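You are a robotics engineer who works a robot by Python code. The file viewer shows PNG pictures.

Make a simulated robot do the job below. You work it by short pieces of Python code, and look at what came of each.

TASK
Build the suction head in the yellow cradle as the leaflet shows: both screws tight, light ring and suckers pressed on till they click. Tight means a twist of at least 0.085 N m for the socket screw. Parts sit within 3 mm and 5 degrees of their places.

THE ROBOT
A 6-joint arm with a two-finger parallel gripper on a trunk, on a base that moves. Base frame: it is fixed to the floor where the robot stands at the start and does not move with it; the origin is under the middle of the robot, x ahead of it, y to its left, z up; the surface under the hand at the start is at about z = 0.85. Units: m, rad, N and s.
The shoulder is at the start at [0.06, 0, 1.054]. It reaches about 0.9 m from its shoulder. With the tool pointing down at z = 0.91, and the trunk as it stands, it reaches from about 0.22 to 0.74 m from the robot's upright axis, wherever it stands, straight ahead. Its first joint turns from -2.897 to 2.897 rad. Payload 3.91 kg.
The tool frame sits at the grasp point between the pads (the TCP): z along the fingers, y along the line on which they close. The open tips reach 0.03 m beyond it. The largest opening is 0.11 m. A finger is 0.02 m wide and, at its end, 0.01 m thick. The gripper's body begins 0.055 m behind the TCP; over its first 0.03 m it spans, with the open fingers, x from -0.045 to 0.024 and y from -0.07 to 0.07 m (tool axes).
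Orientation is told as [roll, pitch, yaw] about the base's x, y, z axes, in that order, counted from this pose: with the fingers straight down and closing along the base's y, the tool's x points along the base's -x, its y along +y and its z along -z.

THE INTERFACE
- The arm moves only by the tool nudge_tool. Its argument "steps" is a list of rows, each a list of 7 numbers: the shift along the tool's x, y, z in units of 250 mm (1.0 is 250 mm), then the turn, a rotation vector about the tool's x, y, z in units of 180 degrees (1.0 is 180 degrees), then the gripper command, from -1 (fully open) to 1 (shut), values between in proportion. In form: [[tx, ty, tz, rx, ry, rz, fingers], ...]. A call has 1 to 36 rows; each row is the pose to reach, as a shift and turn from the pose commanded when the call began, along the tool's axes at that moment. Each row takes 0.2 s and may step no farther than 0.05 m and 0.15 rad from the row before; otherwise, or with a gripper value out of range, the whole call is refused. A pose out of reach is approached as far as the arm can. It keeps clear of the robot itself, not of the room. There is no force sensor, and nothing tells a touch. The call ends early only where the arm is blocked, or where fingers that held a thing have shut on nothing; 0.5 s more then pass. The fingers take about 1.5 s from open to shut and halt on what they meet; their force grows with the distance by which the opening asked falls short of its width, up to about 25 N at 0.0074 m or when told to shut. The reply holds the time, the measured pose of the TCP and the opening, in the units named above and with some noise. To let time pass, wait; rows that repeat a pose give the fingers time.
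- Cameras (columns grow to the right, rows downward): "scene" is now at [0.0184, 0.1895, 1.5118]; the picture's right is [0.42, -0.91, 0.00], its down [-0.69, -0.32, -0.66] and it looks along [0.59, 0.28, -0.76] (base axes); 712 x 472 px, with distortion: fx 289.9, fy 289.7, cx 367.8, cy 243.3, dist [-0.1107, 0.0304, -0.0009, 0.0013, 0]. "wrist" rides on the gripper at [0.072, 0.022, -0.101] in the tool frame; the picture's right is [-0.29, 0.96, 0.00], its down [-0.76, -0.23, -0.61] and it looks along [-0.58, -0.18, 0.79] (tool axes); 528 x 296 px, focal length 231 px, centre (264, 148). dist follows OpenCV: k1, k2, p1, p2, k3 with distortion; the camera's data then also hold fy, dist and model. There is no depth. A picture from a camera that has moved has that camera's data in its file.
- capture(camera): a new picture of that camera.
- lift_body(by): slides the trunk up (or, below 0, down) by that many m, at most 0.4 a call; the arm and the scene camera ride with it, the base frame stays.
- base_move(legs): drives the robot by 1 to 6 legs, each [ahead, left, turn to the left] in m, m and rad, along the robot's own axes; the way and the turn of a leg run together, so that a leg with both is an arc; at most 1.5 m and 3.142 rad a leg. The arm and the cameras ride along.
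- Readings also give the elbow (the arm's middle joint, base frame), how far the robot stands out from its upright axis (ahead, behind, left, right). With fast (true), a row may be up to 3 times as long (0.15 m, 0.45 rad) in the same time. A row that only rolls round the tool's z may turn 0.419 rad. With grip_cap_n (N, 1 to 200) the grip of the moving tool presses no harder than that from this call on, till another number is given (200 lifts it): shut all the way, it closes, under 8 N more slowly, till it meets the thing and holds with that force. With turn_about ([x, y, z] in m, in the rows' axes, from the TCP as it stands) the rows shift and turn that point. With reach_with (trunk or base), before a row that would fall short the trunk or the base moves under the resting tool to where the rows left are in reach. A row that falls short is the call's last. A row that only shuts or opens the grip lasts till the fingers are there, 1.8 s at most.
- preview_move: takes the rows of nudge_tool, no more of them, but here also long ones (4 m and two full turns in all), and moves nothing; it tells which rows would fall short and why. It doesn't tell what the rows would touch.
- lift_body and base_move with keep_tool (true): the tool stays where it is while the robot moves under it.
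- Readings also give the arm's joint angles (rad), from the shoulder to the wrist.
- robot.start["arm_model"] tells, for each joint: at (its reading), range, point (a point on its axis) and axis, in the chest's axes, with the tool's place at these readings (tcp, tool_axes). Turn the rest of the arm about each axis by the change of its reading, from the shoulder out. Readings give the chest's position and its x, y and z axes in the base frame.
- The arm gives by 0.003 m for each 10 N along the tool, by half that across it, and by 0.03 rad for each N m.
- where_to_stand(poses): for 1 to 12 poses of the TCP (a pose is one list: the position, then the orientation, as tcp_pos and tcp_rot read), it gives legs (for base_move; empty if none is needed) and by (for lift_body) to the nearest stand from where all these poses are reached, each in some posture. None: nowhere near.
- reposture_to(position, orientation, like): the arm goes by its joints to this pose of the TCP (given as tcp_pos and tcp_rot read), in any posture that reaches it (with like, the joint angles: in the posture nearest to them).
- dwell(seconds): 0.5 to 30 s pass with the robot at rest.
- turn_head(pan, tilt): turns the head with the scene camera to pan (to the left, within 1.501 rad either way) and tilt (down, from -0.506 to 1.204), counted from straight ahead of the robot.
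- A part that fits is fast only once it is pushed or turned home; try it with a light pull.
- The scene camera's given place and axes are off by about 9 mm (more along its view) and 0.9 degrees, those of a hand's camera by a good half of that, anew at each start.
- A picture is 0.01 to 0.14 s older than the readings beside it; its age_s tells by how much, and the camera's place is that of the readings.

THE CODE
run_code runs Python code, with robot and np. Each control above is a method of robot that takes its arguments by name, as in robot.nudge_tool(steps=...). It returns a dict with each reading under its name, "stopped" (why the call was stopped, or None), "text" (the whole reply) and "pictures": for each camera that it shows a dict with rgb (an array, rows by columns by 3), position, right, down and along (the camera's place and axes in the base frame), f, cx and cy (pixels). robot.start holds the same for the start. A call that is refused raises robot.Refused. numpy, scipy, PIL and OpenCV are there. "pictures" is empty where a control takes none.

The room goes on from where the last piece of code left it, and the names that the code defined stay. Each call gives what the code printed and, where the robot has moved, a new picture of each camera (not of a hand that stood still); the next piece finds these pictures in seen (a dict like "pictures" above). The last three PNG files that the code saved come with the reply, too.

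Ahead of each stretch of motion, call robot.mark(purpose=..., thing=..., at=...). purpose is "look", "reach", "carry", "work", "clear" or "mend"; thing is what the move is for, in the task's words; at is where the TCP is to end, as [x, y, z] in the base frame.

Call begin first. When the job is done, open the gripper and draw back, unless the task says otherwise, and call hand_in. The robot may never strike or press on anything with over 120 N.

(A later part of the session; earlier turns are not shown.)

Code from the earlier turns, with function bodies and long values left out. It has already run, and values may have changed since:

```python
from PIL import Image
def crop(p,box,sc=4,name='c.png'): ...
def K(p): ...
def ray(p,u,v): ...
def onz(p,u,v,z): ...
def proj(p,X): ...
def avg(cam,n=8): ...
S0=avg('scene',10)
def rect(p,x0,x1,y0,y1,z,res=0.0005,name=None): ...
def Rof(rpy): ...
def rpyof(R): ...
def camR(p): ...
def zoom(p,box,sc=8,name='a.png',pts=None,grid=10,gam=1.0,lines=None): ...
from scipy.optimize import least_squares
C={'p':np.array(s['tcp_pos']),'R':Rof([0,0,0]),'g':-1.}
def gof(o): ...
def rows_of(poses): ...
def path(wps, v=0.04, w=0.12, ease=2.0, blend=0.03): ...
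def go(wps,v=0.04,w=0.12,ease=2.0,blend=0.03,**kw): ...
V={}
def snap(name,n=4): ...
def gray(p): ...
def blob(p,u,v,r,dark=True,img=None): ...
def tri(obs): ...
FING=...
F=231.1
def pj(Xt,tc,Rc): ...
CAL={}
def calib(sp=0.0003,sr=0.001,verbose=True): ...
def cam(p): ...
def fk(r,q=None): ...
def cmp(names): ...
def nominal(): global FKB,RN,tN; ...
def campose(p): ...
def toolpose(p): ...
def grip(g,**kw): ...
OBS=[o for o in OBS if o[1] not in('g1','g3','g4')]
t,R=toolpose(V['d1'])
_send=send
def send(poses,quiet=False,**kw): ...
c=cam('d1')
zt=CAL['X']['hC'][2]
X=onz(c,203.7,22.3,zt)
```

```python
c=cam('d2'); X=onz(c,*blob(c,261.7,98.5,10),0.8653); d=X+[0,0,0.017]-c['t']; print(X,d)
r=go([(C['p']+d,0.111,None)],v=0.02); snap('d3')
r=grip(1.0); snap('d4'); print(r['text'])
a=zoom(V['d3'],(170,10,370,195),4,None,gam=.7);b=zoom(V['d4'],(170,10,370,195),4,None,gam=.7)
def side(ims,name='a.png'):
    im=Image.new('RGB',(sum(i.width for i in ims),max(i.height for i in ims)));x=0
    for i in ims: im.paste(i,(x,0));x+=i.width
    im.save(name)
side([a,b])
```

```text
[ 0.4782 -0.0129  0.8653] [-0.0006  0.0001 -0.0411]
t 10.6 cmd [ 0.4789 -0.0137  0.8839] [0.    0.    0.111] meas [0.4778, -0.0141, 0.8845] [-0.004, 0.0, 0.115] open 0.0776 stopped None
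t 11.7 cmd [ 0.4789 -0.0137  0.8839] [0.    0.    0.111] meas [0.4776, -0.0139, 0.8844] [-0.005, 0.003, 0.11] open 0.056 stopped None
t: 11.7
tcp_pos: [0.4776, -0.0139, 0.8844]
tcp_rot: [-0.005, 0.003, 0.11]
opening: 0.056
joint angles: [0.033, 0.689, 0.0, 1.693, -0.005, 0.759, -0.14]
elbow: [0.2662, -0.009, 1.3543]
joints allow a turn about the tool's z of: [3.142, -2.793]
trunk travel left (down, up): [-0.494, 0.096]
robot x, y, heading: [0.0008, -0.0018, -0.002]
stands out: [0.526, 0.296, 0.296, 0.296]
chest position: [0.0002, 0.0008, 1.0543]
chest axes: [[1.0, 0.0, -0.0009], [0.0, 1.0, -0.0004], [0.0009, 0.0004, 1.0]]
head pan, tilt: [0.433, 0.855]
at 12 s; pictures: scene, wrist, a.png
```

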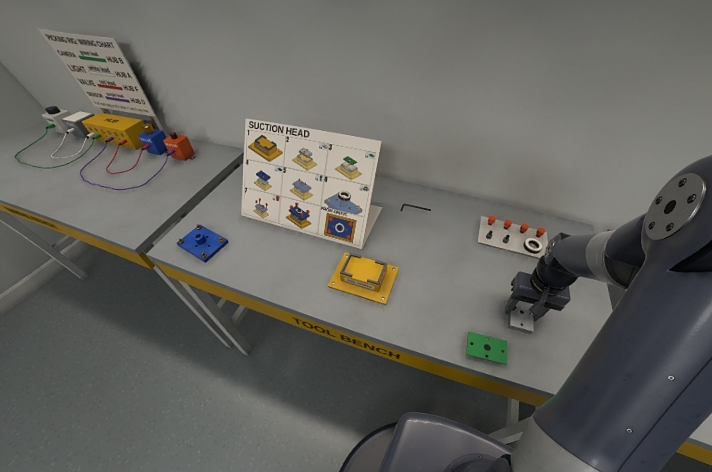

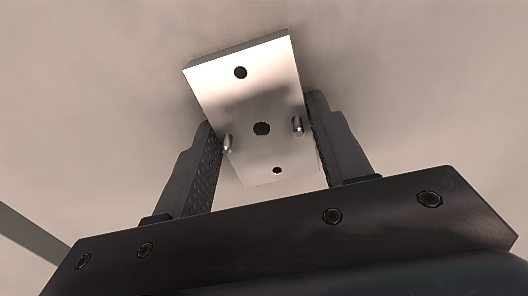

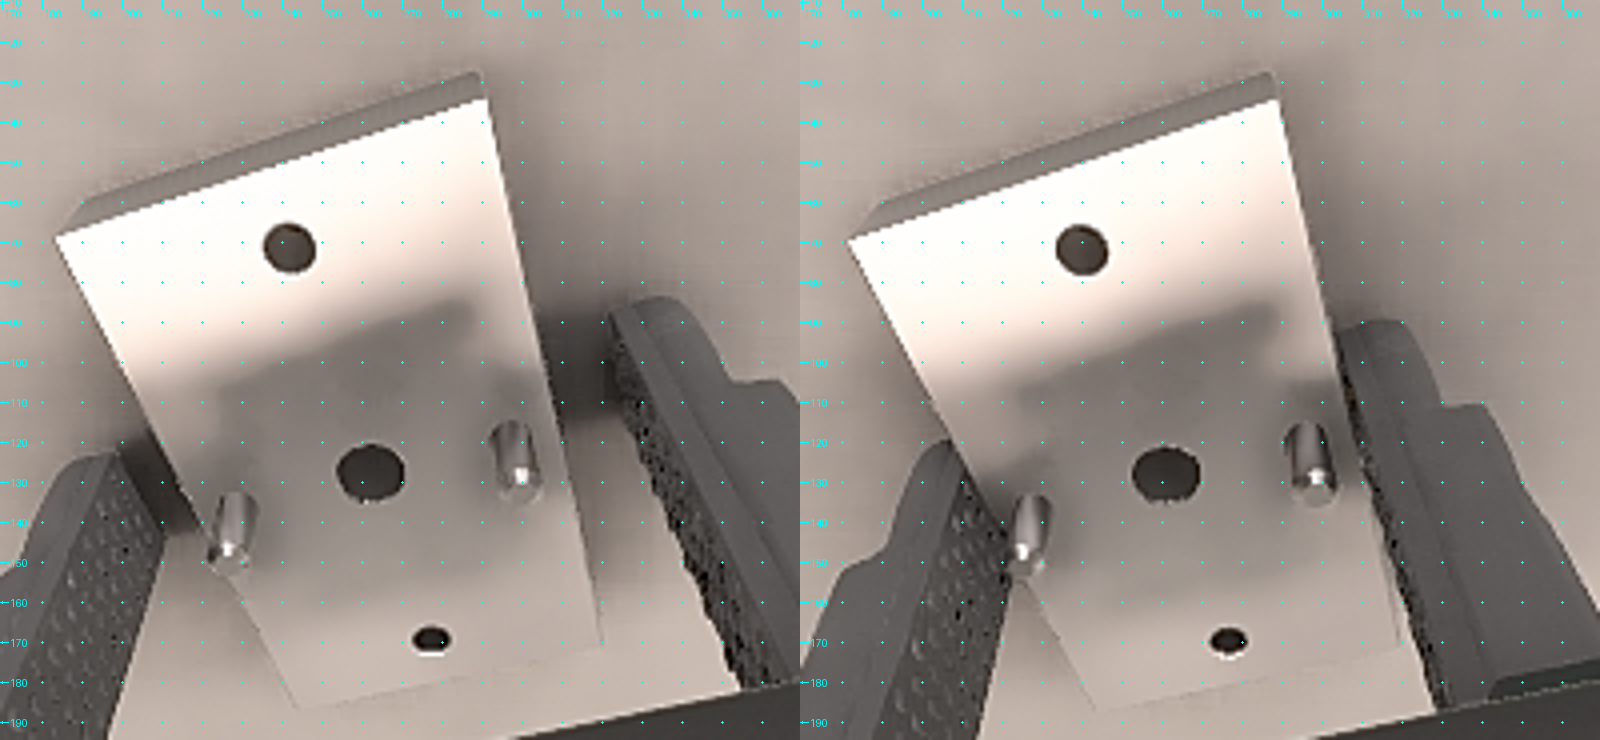

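```python
robot.mark(purpose='carry',thing='grey base block into the yellow cradle',at=[0.417,0.395,0.925])
r=go([(C['p']+[0,0,0.02],None,None)],v=0.01); snap('d5')
for n in('g3','g4','d3','d4','d5'): print(n,[blob(V[n],*uv,r_) for uv,r_ in [((240,72),10),((261,128),12),((276.5,170),7)]])
cmp(['d3','d4','d5'])
```

```text
t 13.1 cmd [ 0.4789 -0.0137  0.9039] [0.    0.    0.111] meas [0.4793, -0.0136, 0.9035] [-0.005, 0.005, 0.11] open 0.056 stopped None
g3 [array([240.9276,  72.6677]), array([261.7233, 129.1092]), array([277.0003, 171.0384])]
g4 [array([239.4675,  71.2439]), array([260.8567, 127.6244]), array([276.3553, 169.4032])]
d3 [array([241.9492,  71.5913]), array([262.2673, 127.7741]), array([277.4716, 169.2931])]
d4 [array([240.0987,  72.0859]), array([261.12  , 128.2033]), array([276.7324, 169.685 ])]
d5 [array([240.0928,  72.0777]), array([261.126 , 128.2135]), array([276.7334, 169.6748])]
d3 
 cmd [ 0.4789 -0.0137  0.8839] [0.    0.    0.111] 
 tcp [0.4778, -0.0141, 0.8845] [-0.004, 0.0, 0.115] 
 cam [ 0.4783 -0.0141  0.8844] [-0.0029 -0.0004  0.1164] 
 fk  [ 0.4781 -0.0138  0.885 ] [-0.0024 -0.0015  0.116 ] 0.039
d4 
 cmd [ 0.4789 -0.0137  0.8839] [0.    0.    0.111] 
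 tcp [0.4776, -0.0139, 0.8844] [-0.005, 0.003, 0.11] 
 cam [ 0.4783 -0.0135  0.8847] [-0.0034  0.0015  0.11  ] 
 fk  [ 0.4777 -0.0141  0.8848] [-0.0035  0.0008  0.1105] 0.027
d5 
 cmd [ 0.4789 -0.0137  0.9039] [0.    0.    0.111] 
 tcp [0.4793, -0.0136, 0.9035] [-0.005, 0.005, 0.11] 
 cam [ 0.479  -0.0134  0.9041] [-0.004   0.0036  0.1102] 
 fk  [ 0.4776 -0.0133  0.904 ] [-0.0033  0.0036  0.1103] 0.033
at 13 s; pictures: scene, wrist
```

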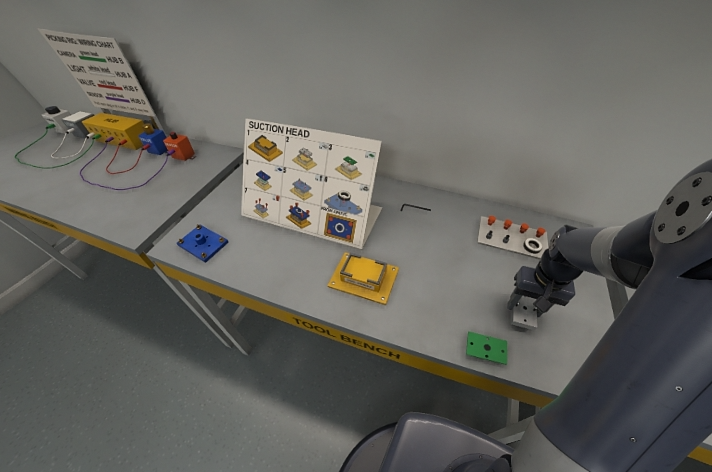

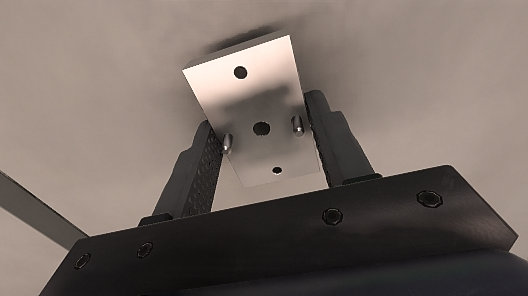

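```python
r=go([([0.477,0.14,0.935],0.3,None),([0.472,0.29,0.985],0.55,None)],v=0.025,ease=3); snap('c1')
print([blob(V['c1'],*uv,r_) for uv,r_ in [((240,72),10),((261,128),12),((276.5,170),7)]])
zoom(V['c1'],(290,0,528,170),6,'a.png',gam=.7)
```

```text
t 17.5 cmd [0.472 0.29  0.985] [0.   0.   0.55] meas [0.4711, 0.2898, 0.9849] [0.002, 0.003, 0.546] open 0.056 stopped None
[array([240.2695,  72.0263]), array([261.1192, 128.1014]), array([276.6691, 169.7675])]
at 17 s; pictures: scene, wrist, a.png
```

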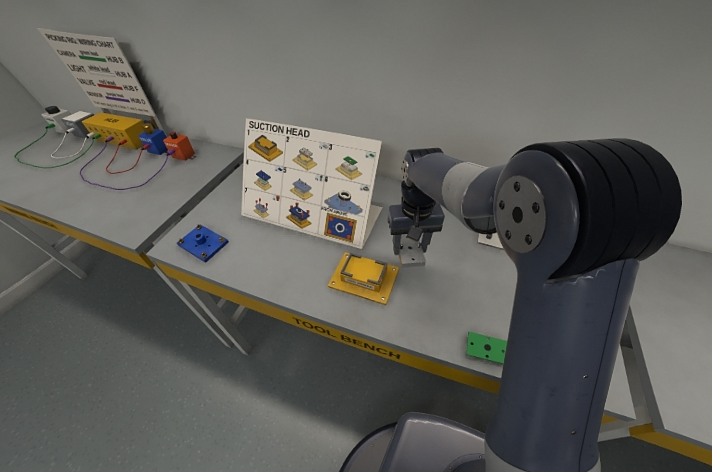

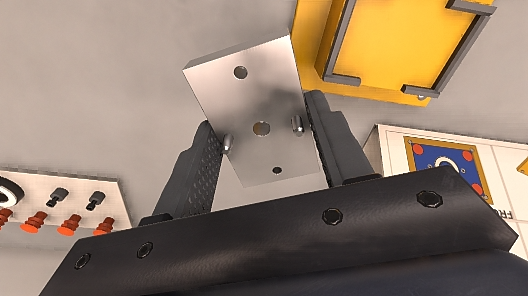

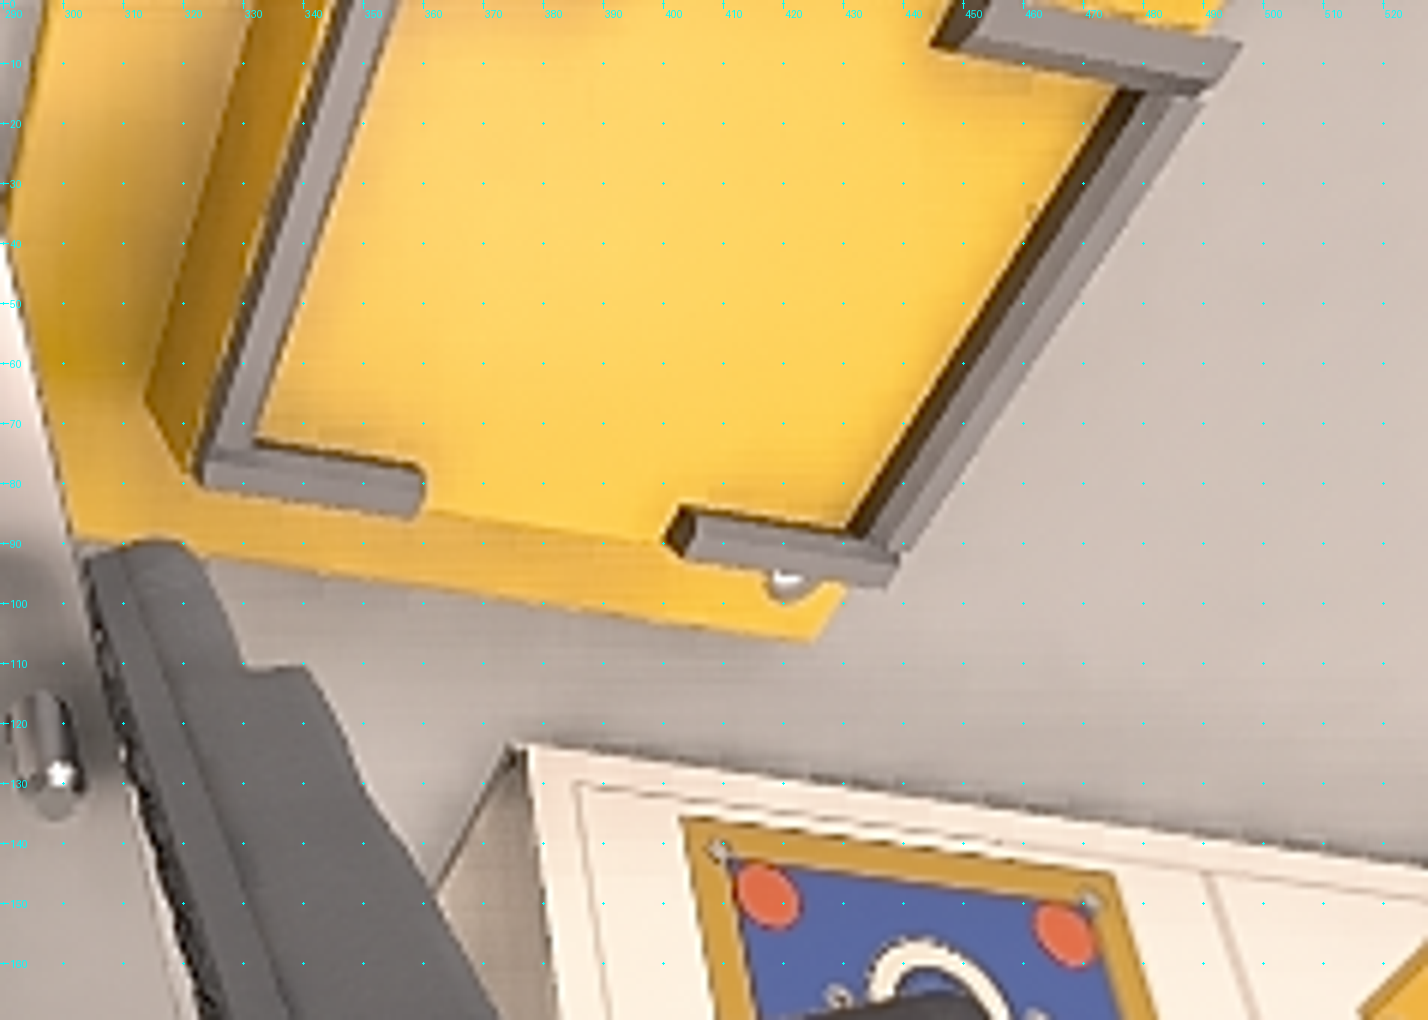

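```python
c=cam('c1')
for z in (.885,.89,.895,.90):
    print(z,[onz(c,*uv,z)[:2] for uv in [(331.8,72),(430.3,87),(475.5,14),(444.3,7),(403,83.3)]])
X=onz(c,313.5,66,.856); print('pedestal foot',X,[ (h,proj(c,X+[0,0,h])[0]) for h in(.03,.035,.04,.045)])
print('plate corner',onz(c,425,106.5,.856),onz(S0,344,251.5,.856))
print('leaflet corner',onz(c,376,123.5,.851))
zoom(V['c1'],(0,155,140,245),10,'a.png',gam=.8)
```

```text
0.885 [array([0.4511, 0.3479]), array([0.442 , 0.4391]), array([0.3846, 0.4334]), array([0.3865, 0.4076]), array([0.445 , 0.4133])]
0.89 [array([0.4498, 0.346 ]), array([0.4409, 0.4349]), array([0.3849, 0.4293]), array([0.3868, 0.4042]), array([0.4438, 0.4098])]
0.895 [array([0.4484, 0.3441]), array([0.4398, 0.4307]), array([0.3852, 0.4252]), array([0.387 , 0.4008]), array([0.4426, 0.4062])]
0.9 [array([0.4471, 0.3422]), array([0.4387, 0.4265]), array([0.3856, 0.4212]), array([0.3873, 0.3974]), array([0.4414, 0.4027])]
pedestal foot [0.4579 0.3392 0.856 ] [(0.03, array([319.4911,  77.447 ])), (0.035, array([320.6306,  79.6241])), (0.04, array([321.8169,  81.8908])), (0.045, array([323.0532,  84.2528]))]
plate corner [0.4691 0.473  0.856 ] [0.4768 0.4781 0.856 ]
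leaflet corner [0.5038 0.4363 0.851 ]
at 17 s; pictures: a.png
```

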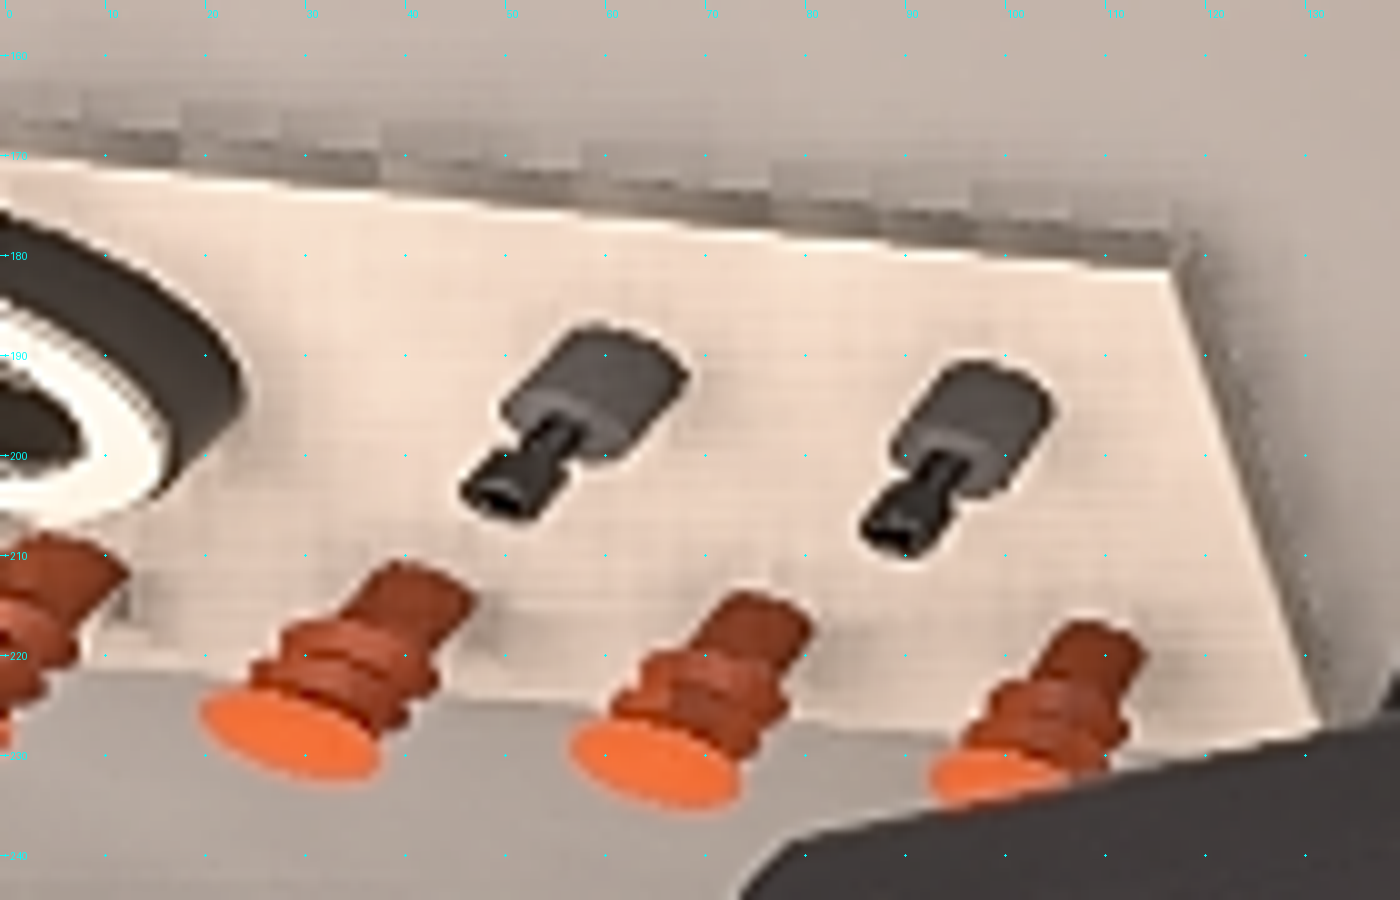

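```python
r=go([([0.432,0.388,0.965],1.67,None)],v=0.025,w=0.12,ease=2); snap('c2')
zoom(V['c2'],(160,0,360,170),7,'a.png',gam=.8)
```

```text
t 20.3 cmd [0.432 0.388 0.965] [0.   0.   1.67] meas [0.43, 0.3871, 0.9639] [0.003, -0.003, 1.669] open 0.056 stopped None
at 20 s; pictures: scene, wrist, a.png
```

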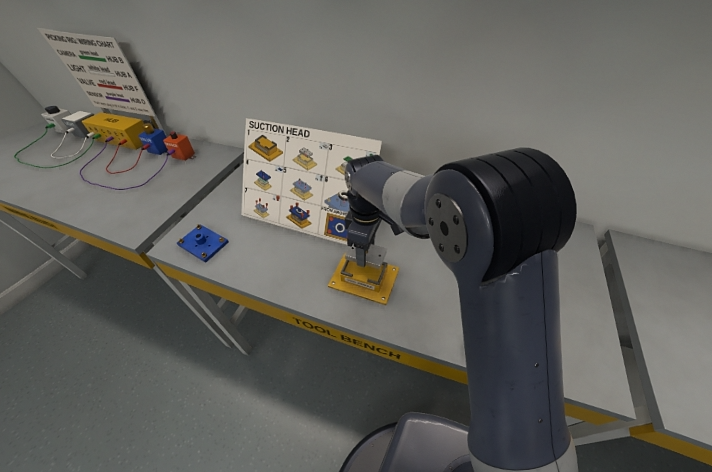

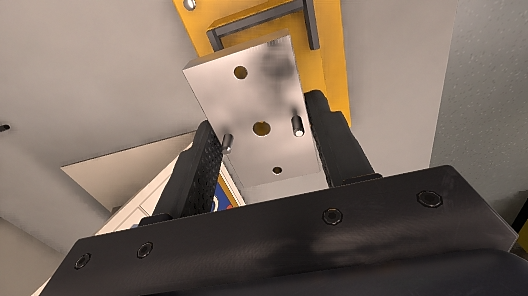

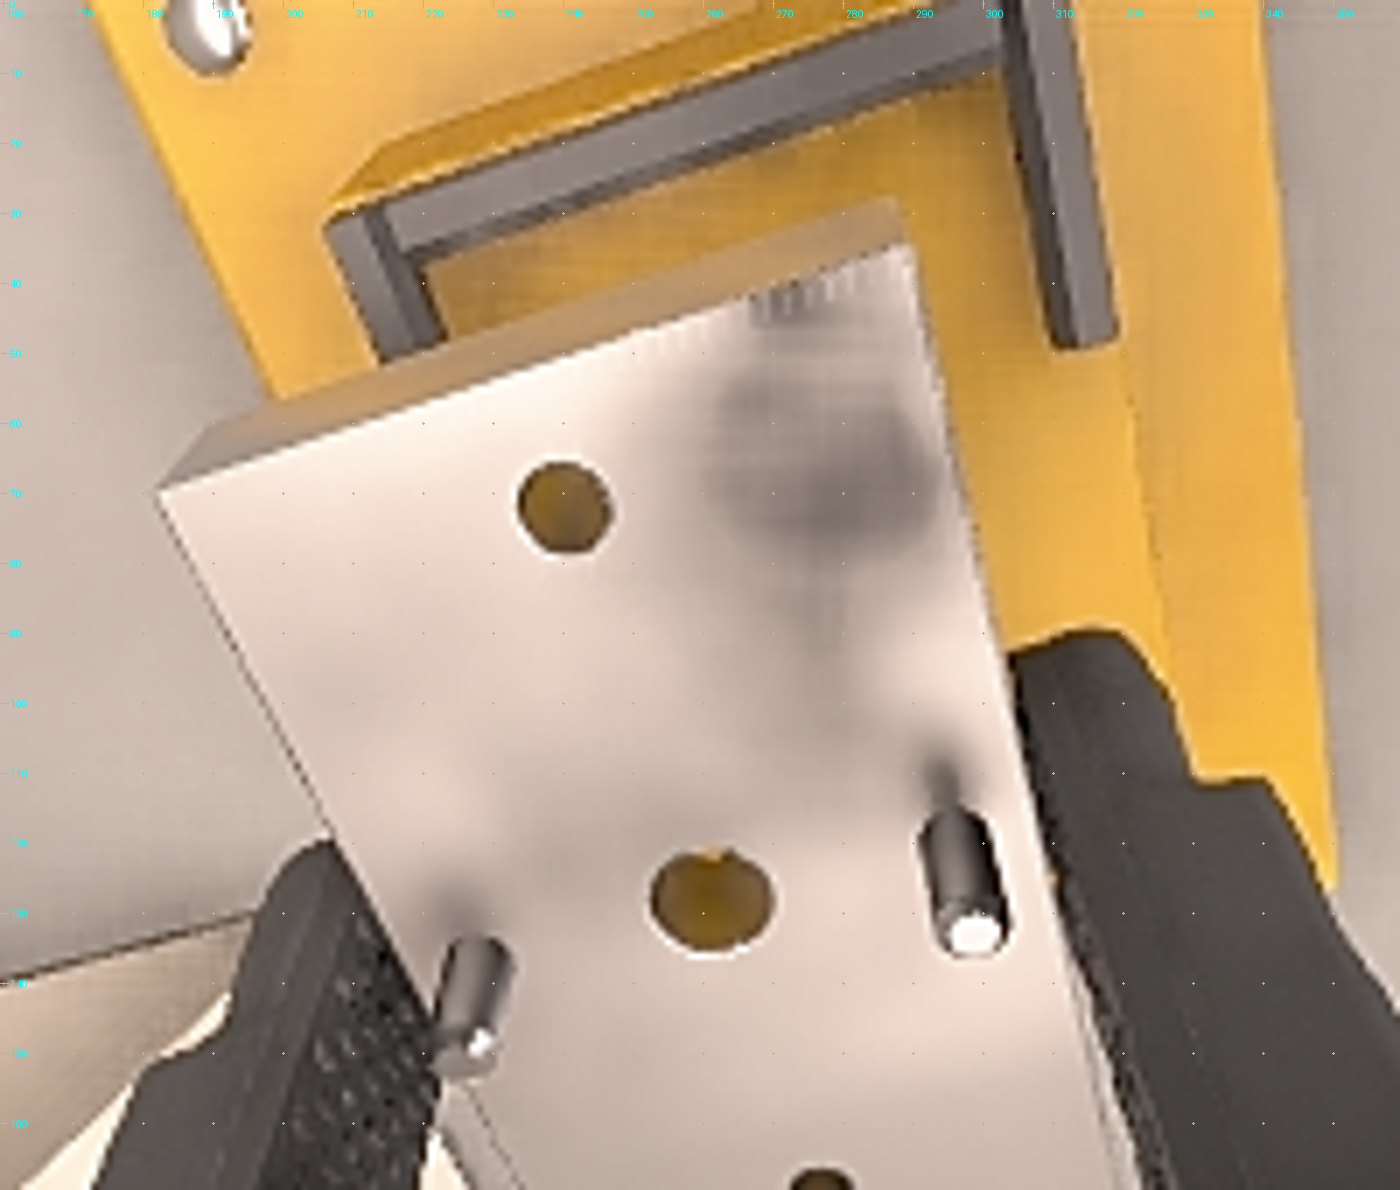

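```python
OBS+=[('c1','foot',np.array([313.5,66.])),('c2','foot',np.array([214.5,21.])),('c1','ptop',np.array([319.7,78.])),('c2','ptop',np.array([206.3,30.7]))]
for n,uv,r_ in [('hA',(242,71.6),10),('hC',(262,128),12),('hB',(277.5,169.3),7)]: OBS.append(('d3',n,blob(V['d3'],*uv,r_)))
nominal();calib(sp=.0005)
def tool_onz(u,v,z):
    d=CAL['Rc']@[(u-263.5)/F,(v-147.5)/F,1]; return CAL['tc']+d*(z-CAL['tc'][2])/d[2]
print('block in tool',[tool_onz(*uv,.0188) for uv in [(240.1,72.08),(261.12,128.2),(276.73,169.68),(181.7,69.7),(289.7,34)]])
for z in(.885,.887):
    print(z,[onz(cam('c2'),*uv,z)[:2] for uv in [(220.3,36.5),(302.5,8.5),(309.8,48.5)]],[onz(cam('c1'),*uv,z)[:2] for uv in [(331.8,72),(430.3,87),(475.5,14),(444.3,7),(403,83.3)]])
cmp(['c2'])
```

```text
nominal [ 0.072   0.0222 -0.101 ] [0.0009 0.0009 0.0008] fk bias [-0.0006 -0.0003 -0.    ] [0.0009 0.0008 0.0009]
cost 40.25520044894648 dof 58 d [-0.0004  0.0012  0.0047 -0.0067 -0.0022  0.0025  0.0097  0.0007] sd [0.0004 0.0004 0.0005 0.0021 0.0022 0.0014 0.0001 0.0002]
foot [0.458  0.3388 0.8564] [0.0013 0.0011 0.0051]
gA [ 0.4417 -0.0678  0.8652] [0.0007 0.0004 0.002 ]
gB [ 0.5118 -0.0635  0.865 ] [0.001  0.0004 0.0015]
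gC [ 0.477  -0.0657  0.8646] [0.0009 0.0004 0.0017]
hA [ 0.4432 -0.0172  0.8661] [0.0007 0.0006 0.0022]
hB [ 0.512  -0.0093  0.8667] [0.0012 0.0004 0.0017]
hC [ 0.4778 -0.0133  0.8662] [0.001  0.0005 0.0019]
ptop [0.4595 0.3401 0.8836] [0.0013 0.0011 0.0045]
c1 [ 0.0004 -0.0001  0.0001 -0.     -0.0001 -0.0001]
c2 [-0.0004  0.0001 -0.0001  0.      0.0001 -0.0001]
d1 [-0.0007  0.0003 -0.0003  0.0002  0.0002 -0.0002]
d2 [ 0.0001 -0.0004  0.     -0.0001 -0.      0.    ]
d3 [ 0.0005  0.      0.0002 -0.     -0.      0.    ]
g1 [ 0.0002  0.0008  0.0001  0.0004 -0.0001  0.    ]
g2 [-0.0002 -0.0009 -0.0001 -0.0002  0.0001  0.    ]
g3 [-0.0001  0.0003  0.      0.     -0.     -0.    ]
w0 [ 0.0001 -0.0001  0.     -0.0002 -0.0001 -0.0001]
block in tool [array([0.0356, 0.    , 0.0188]), array([0.0005, 0.0001, 0.0188]), array([-0.0347,  0.0002,  0.0188]), array([ 0.0453, -0.0275,  0.0188]), array([0.0454, 0.0279, 0.0188])]
0.885 [array([0.4514, 0.3452]), array([0.3936, 0.3397]), array([0.3909, 0.3656])] [array([0.4511, 0.3477]), array([0.442 , 0.4388]), array([0.3847, 0.433 ]), array([0.3866, 0.4073]), array([0.445, 0.413])]
0.887 [array([0.451 , 0.3448]), array([0.3939, 0.3394]), array([0.3911, 0.365 ])] [array([0.4506, 0.3469]), array([0.4416, 0.4371]), array([0.3848, 0.4314]), array([0.3867, 0.406 ]), array([0.4445, 0.4116])]
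c2 
 cmd [0.432 0.388 0.965] [0.   0.   1.67] 
 tcp [0.43, 0.3871, 0.9639] [0.003, -0.003, 1.669] 
 cam [0.431  0.3876 0.9636] [ 0.0036 -0.0038  1.6692] 
 fk  [0.4307 0.388  0.9635] [ 0.0037 -0.0048  1.6691] 0.046
at 20 s; pictures: none, as the robot has not moved
```

```python
r=go([([0.4186,0.3897,0.933],1.669,None)],v=0.015); snap('c3')
c=cam('c3')
def frame2(cx,cy,yaw):
    return lambda a,b,z: np.array([cx+a*np.cos(yaw)-b*np.sin(yaw),cy+a*np.sin(yaw)+b*np.cos(yaw),z])
blk=np.array([[.0454,-.0277,.0328],[.0454,.0279,.0328],[-.0446,.0279,.0328],[-.0446,-.0277,.0328],[.0454,-.0277,.0328]])@c['R'].T+c['t']; blk[:,2]=.8855
print(blk)
zoom(c,(160,0,360,130),7,'a.png',gam=.8,lines=[proj(c,blk)])
```

```text
t 21.5 cmd [0.4186 0.3897 0.933 ] [0.    0.    1.669] meas [0.4176, 0.3904, 0.9333] [0.004, -0.004, 1.668] open 0.056 stopped None
[[0.4497 0.3479 0.8855]
 [0.3943 0.3425 0.8855]
 [0.3855 0.4321 0.8855]
 [0.4409 0.4375 0.8855]
 [0.4497 0.3479 0.8855]]
at 22 s; pictures: scene, wrist, a.png
```

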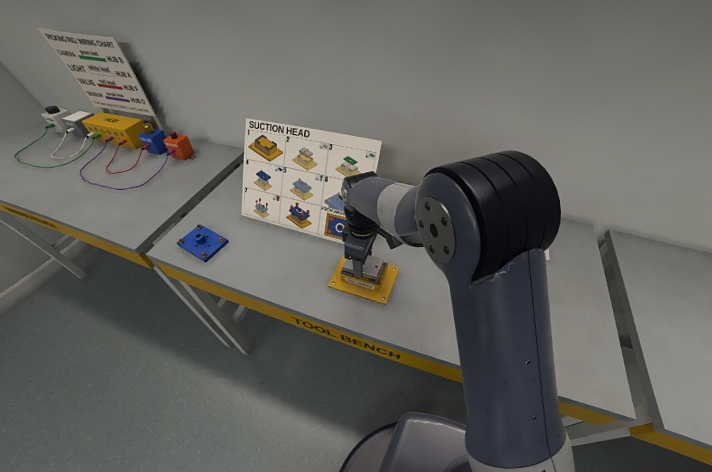

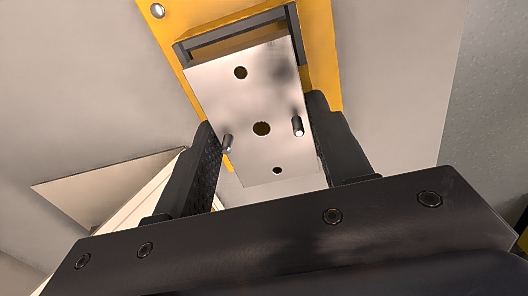

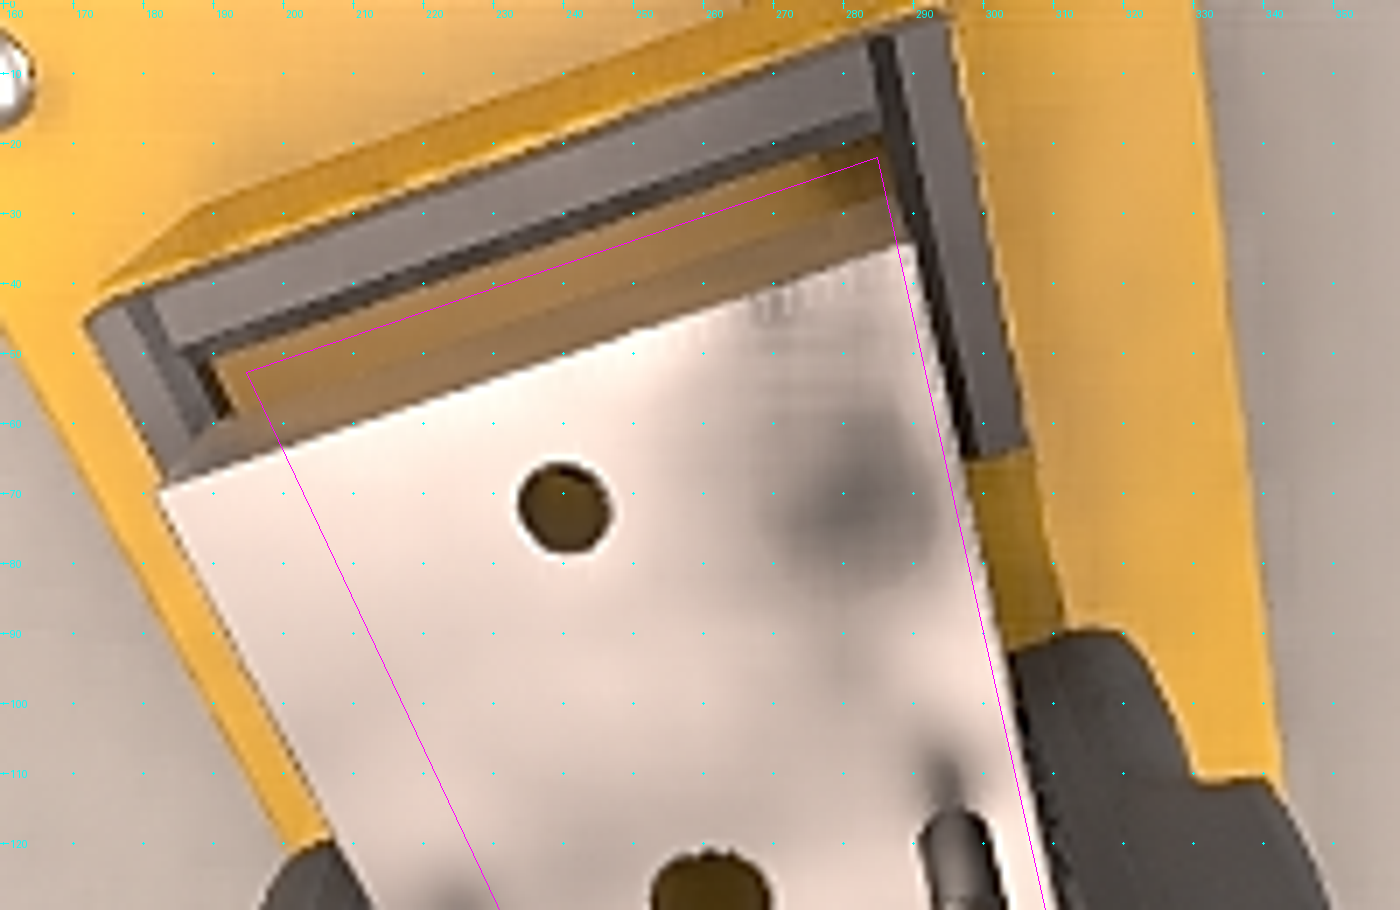

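```python
OBS+=[('c3','foot',np.array([187,29.3])),('c3','ptop',np.array([172.2,42.7]))]
r=go([([0.4192,0.3885,0.924],None,None),([0.4192,0.3885,0.918],None,None)],v=0.005,ease=1,blend=0.002); snap('c4')
print([blob(V['c4'],*uv,r_) for uv,r_ in [((240,72),10),((261,128),12),((276.5,170),7)]])
zoom(V['c4'],(150,0,350,190),6,'a.png',gam=.8); cmp(['c3','c4'])
```

```text
t 22.7 cmd [0.4192 0.3885 0.918 ] [0.    0.    1.669] meas [0.4187, 0.3889, 0.9259] [-0.003, -0.003, 1.665] open 0.056 stopped None
[array([240.1871,  70.2679]), array([260.8747, 127.9774]), array([276.7651, 172.4216])]
c3 
 cmd [0.4186 0.3897 0.933 ] [0.    0.    1.669] 
 tcp [0.4176, 0.3904, 0.9333] [0.004, -0.004, 1.668] 
 cam [0.4178 0.3903 0.9338] [ 0.0045 -0.0037  1.6686] 
 fk  [0.4174 0.3901 0.9327] [ 0.0052 -0.0032  1.6685] 0.034
c4 
 cmd [0.4192 0.3885 0.918 ] [0.    0.    1.669] 
 tcp [0.4187, 0.3889, 0.9259] [-0.003, -0.003, 1.665] 
 cam [0.4184 0.3898 0.9259] [-0.0025 -0.0038  1.6644] 
 fk  [0.4177 0.3899 0.9277] [-0.0025 -0.004   1.6648] 0.039
at 23 s; pictures: scene, wrist, a.png
```

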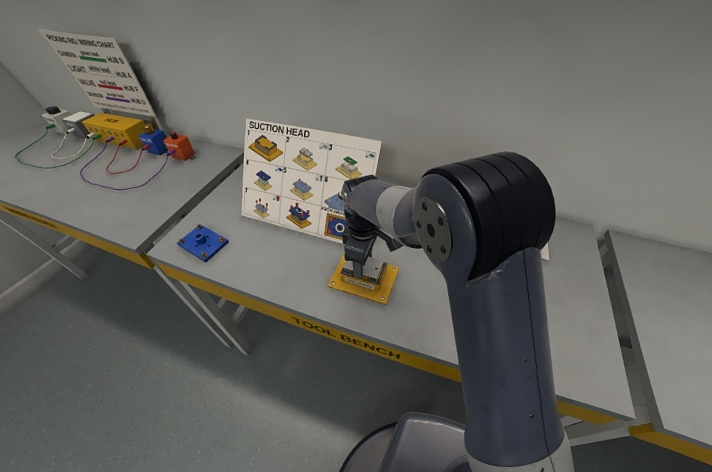

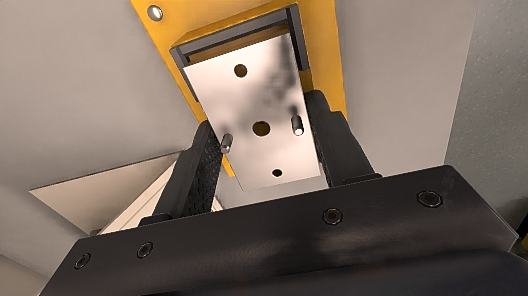

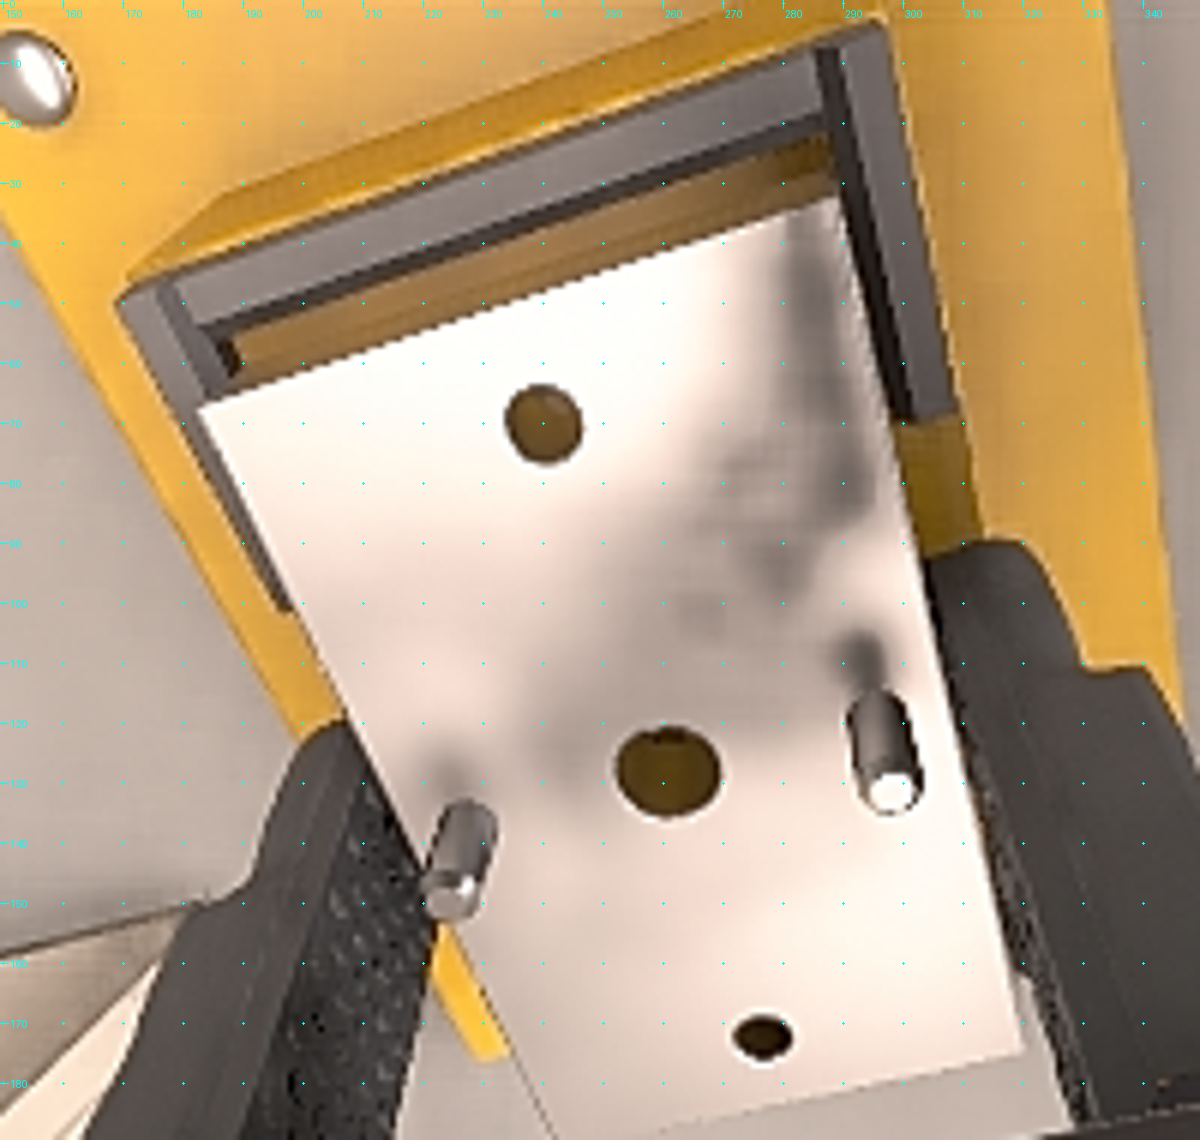

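```python
OBS+=[('c4','foot',np.array([186.5,33])),('c4','ptop',np.array([169.5,47.5])),('c4','plate',np.array([229.3,177.3])),('c1','plate',np.array([425,106.5]))]
nominal();calib(sp=.0005,verbose=False); print({k:CAL['X'][k] for k in('foot','ptop','plate')})
for z in(.888,.89):
    print(z,[onz(cam('c2'),*uv,z)[:2] for uv in [(220.3,36.5),(302.5,8.5)]],[onz(cam('c3'),*uv,z)[:2] for uv in [(190.3,50.8),(286,18.7)]],[onz(cam('c4'),*uv,z)[:2] for uv in [(188.3,55.5),(287.2,22)]],[onz(cam('c1'),*uv,z)[:2] for uv in [(430.3,87),(475.5,14)]])
def fitblk(uvs):
    def res(x):
        P=np.array([[a*np.cos(x[3])+x[0],x[1],a*np.sin(x[3])+x[2]] for a in(.03515,0,-.03515)]); return (pj(P,CAL['tc'],CAL['Rc'])-uvs).ravel()
    return least_squares(res,[0,0,.019,0]).x
print(fitblk([[240.19,70.27],[260.87,127.98],[276.77,172.42]]),fitblk([(240.1,72.08),(261.12,128.2),(276.73,169.68)]))
```

```text
nominal [ 0.0719  0.0222 -0.1011] [0.0009 0.0008 0.0008] fk bias [-0.0006 -0.0002  0.0001] [0.0008 0.0008 0.001 ]
cost 59.32040558081489 dof 67 d [-0.0002  0.0014  0.0047 -0.0075 -0.003   0.0027  0.0097  0.0007] sd [0.0004 0.0003 0.0005 0.002  0.0021 0.0013 0.0001 0.0002]
{'foot': array([0.4576, 0.3385, 0.8585]), 'ptop': array([0.4581, 0.3389, 0.8902]), 'plate': array([0.4702, 0.4741, 0.8551])}
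0.888 [array([0.4508, 0.3445]), array([0.3939, 0.3392])] [array([0.451 , 0.3457]), array([0.3936, 0.3405])] [array([0.451 , 0.3457]), array([0.3943, 0.3404])] [array([0.4414, 0.4362]), array([0.3849, 0.4306])]
0.89 [array([0.4503, 0.3442]), array([0.3942, 0.3389])] [array([0.4503, 0.3453]), array([0.3937, 0.3401])] [array([0.4503, 0.3453]), array([0.3944, 0.34  ])] [array([0.4409, 0.4346]), array([0.385, 0.429])]
[0.0008 0.0001 0.0183 0.0736] [ 0.0006  0.0002  0.0185 -0.0036]
at 23 s; pictures: none, as the robot has not moved
```

```python
robot.mark(purpose='mend',thing='grey base block into the yellow cradle',at=[0.418,0.3875,0.922])
R=C['R']
r=send([([0.419,0.388,0.926],R,1),([0.4186,0.3868,0.927],R,1),([0.4186,0.3868,0.925],R,1),([0.4186,0.3868,0.9225],R,1),([0.4186,0.3868,0.920],R,1)]); snap('c5')
uv=[blob(V['c5'],*uv,r_) for uv,r_ in [((240,72),10),((261,128),12),((276.5,170),7)]]; print(fitblk(uv))
zoom(V['c5'],(150,0,350,190),6,'a.png',gam=.8); cmp(['c5'])
```

```text
t 24.0 cmd [0.4186 0.3868 0.92  ] [0.    0.    1.669] meas [0.4183, 0.3869, 0.9231] [0.0, 0.006, 1.668] open 0.0554 stopped None
[ 0.0006  0.0003  0.0178 -0.0005]
c5 
 cmd [0.4186 0.3868 0.92  ] [0.    0.    1.669] 
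 tcp [0.4183, 0.3869, 0.9231] [0.0, 0.006, 1.668] 
 cam [0.4182 0.3871 0.9233] [-0.0001  0.0046  1.6683] 
 fk  [0.4187 0.3864 0.9234] [0.0005 0.0046 1.6685] 0.044
at 24 s; pictures: scene, wrist, a.png
```

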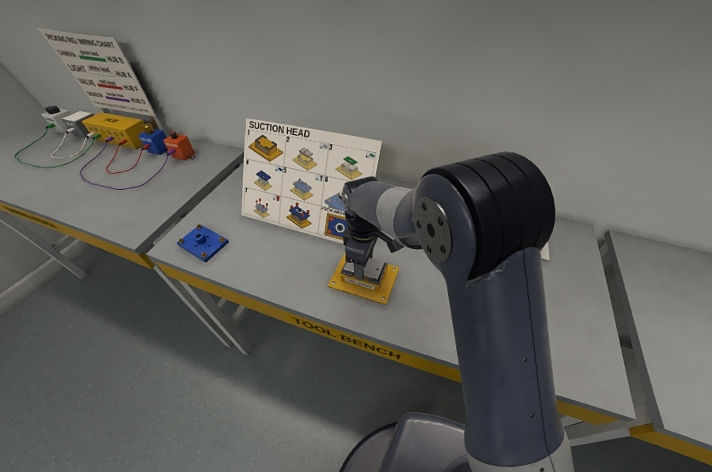

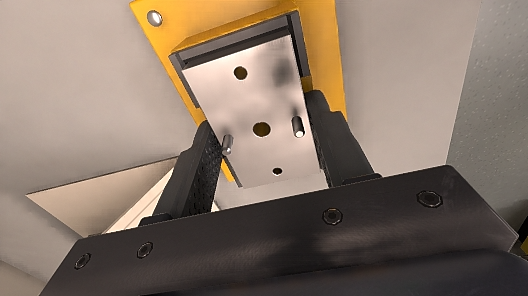

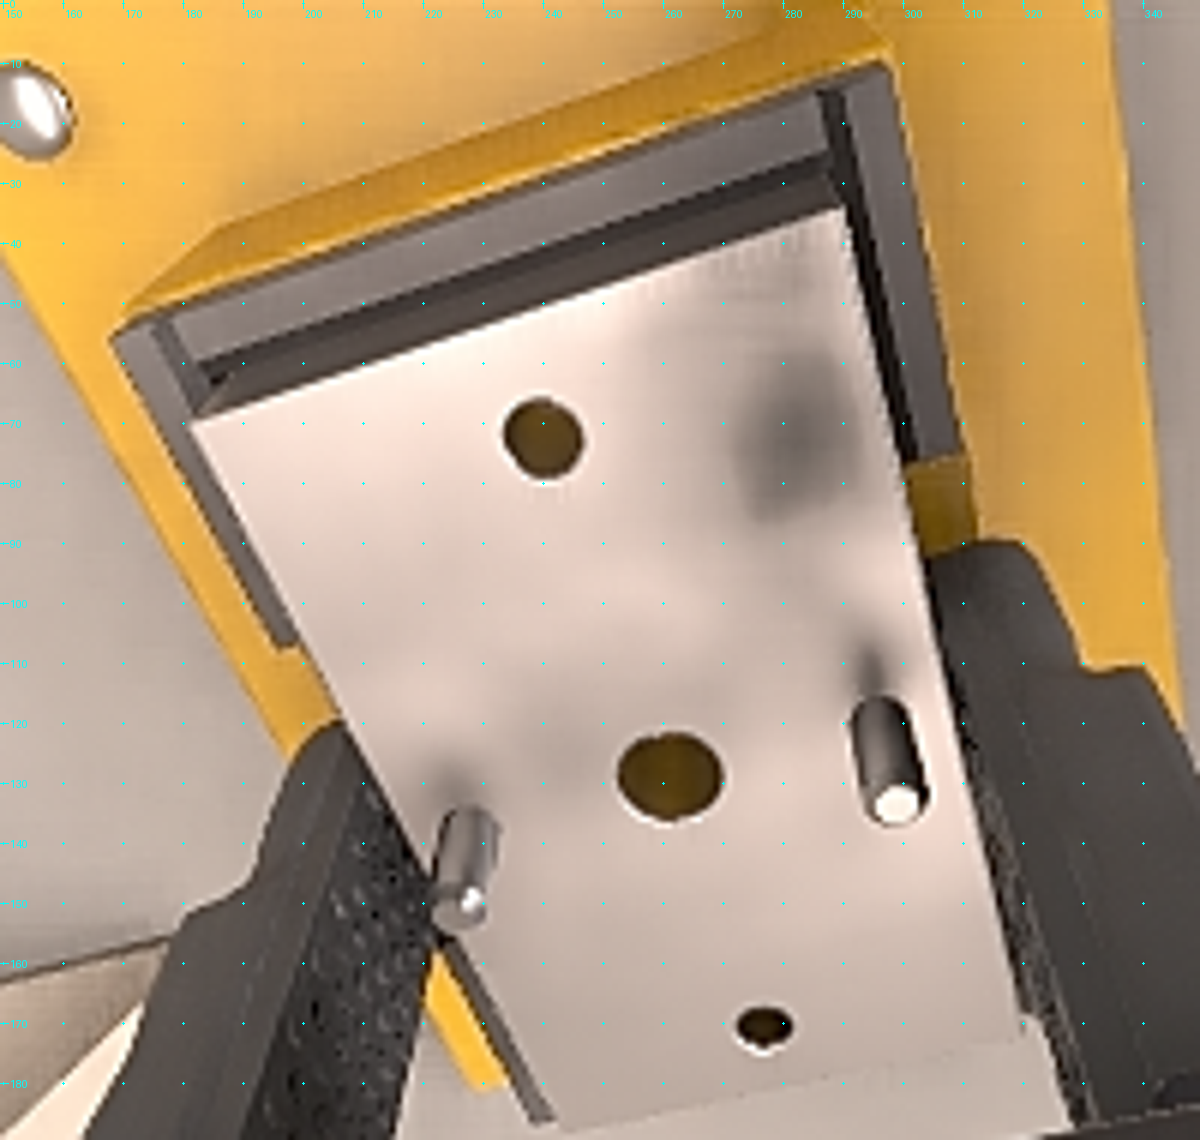

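```python
for n,u in zip(('bA','bC','bB'),uv): OBS.append(('c5',n,u))
c=cam('w0'); print([onz(c,*blob(c,*uv,r_),.865) for uv,r_ in [((374,6.5),9),((350.7,17),4),((376,20),4)]])
robot.mark(purpose='clear',thing='grey base block',at=[0.418,0.385,0.975])
R=C['R']; g=gof(0.078)
r=send([([0.4184,0.3868,0.9225],R,g)]*1+[([0.4184,0.3868,0.923],R,g)]*2+[([0.4184,0.3868,z],R,g) for z in(0.928,0.94,0.96,0.975)]); snap('c6')
zoom(V['c6'],(170,0,370,175),6,'a.png',gam=.8)
```

```text
[array([0.3532, 0.0496, 0.865 ]), array([0.3581, 0.0148, 0.865 ]), array([0.3739, 0.0525, 0.865 ])]
t 25.9 cmd [0.4184 0.3868 0.975 ] [0.    0.    1.669] meas [0.418, 0.3847, 0.9733] [0.004, -0.004, 1.667] open 0.0777 stopped None
at 26 s; pictures: scene, wrist, a.png
```

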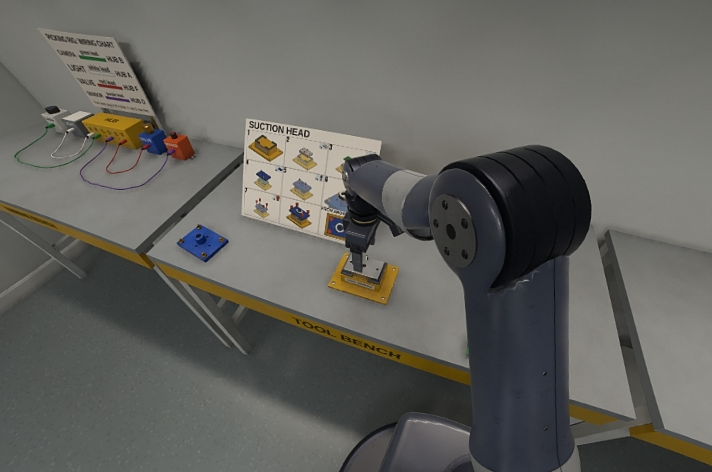

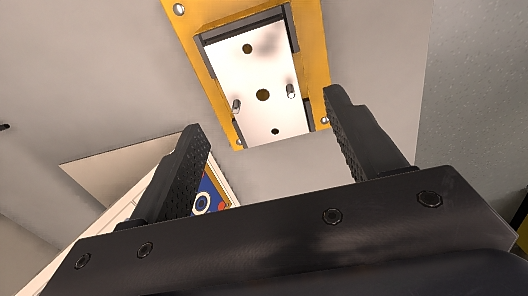

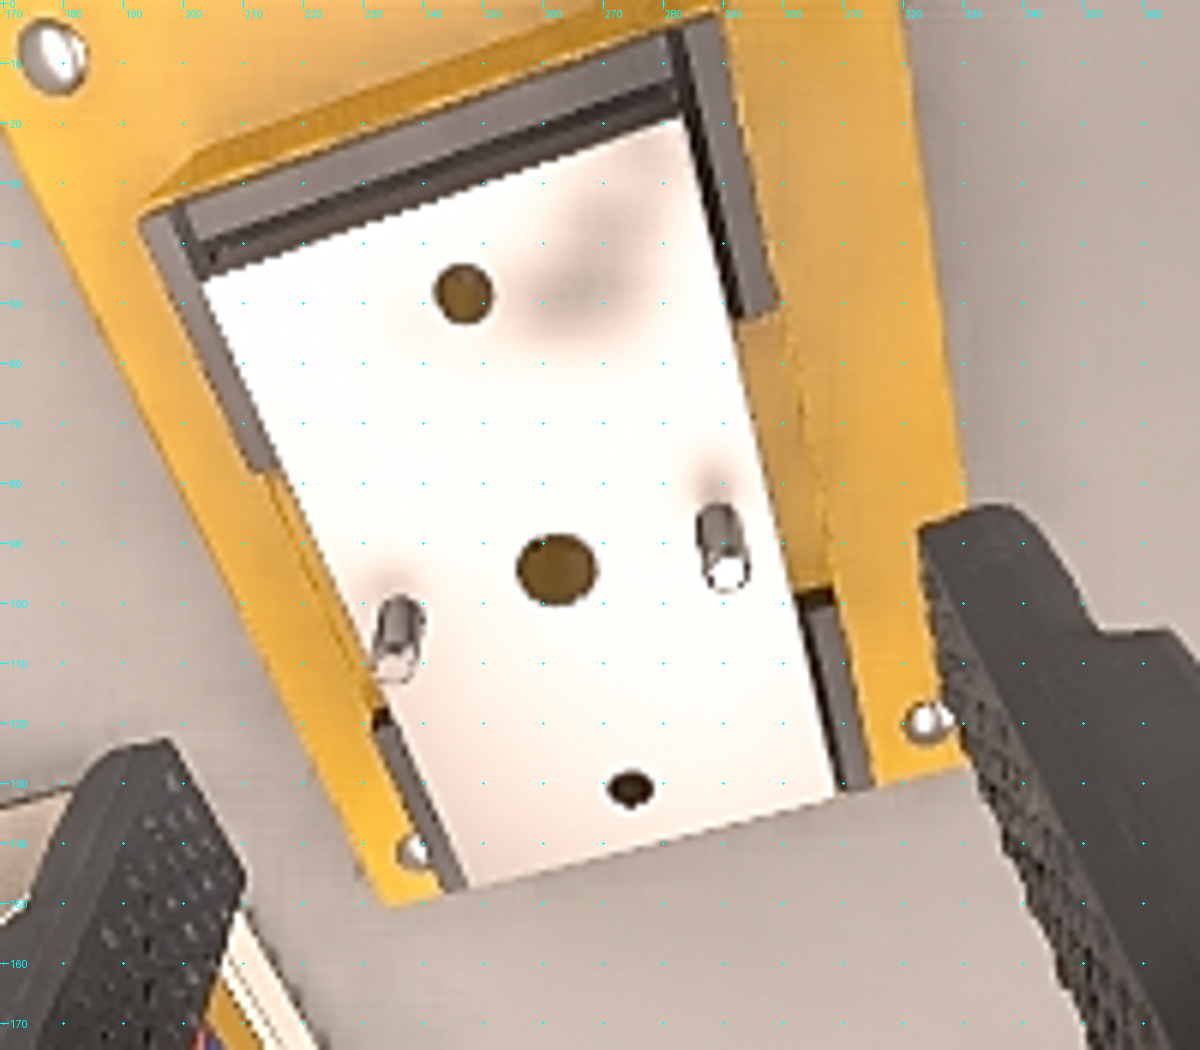

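```python
for n,uv,r_ in [('bA',(246.8,48.4),8),('bC',(262.2,94.4),10),('bB',(274.5,131),6)]: OBS.append(('c6',n,blob(V['c6'],*uv,r_)))
OBS+=[('c6','plate',np.array([233.8,151.3]))]
robot.mark(purpose='reach',thing='green plate',at=[0.353,0.05,0.89])
r=go([([0.353,0.05,0.935],1.71,None)],v=0.04,ease=3); snap('e1')
zoom(V['e1'],(170,0,370,175),6,'a.png',gam=.8)
```

```text
t 29.4 cmd [0.353 0.05  0.935] [0.   0.   1.71] meas [0.3522, 0.0507, 0.9346] [0.0, 0.002, 1.706] open 0.0777 stopped None
at 29 s; pictures: scene, wrist, a.png
```

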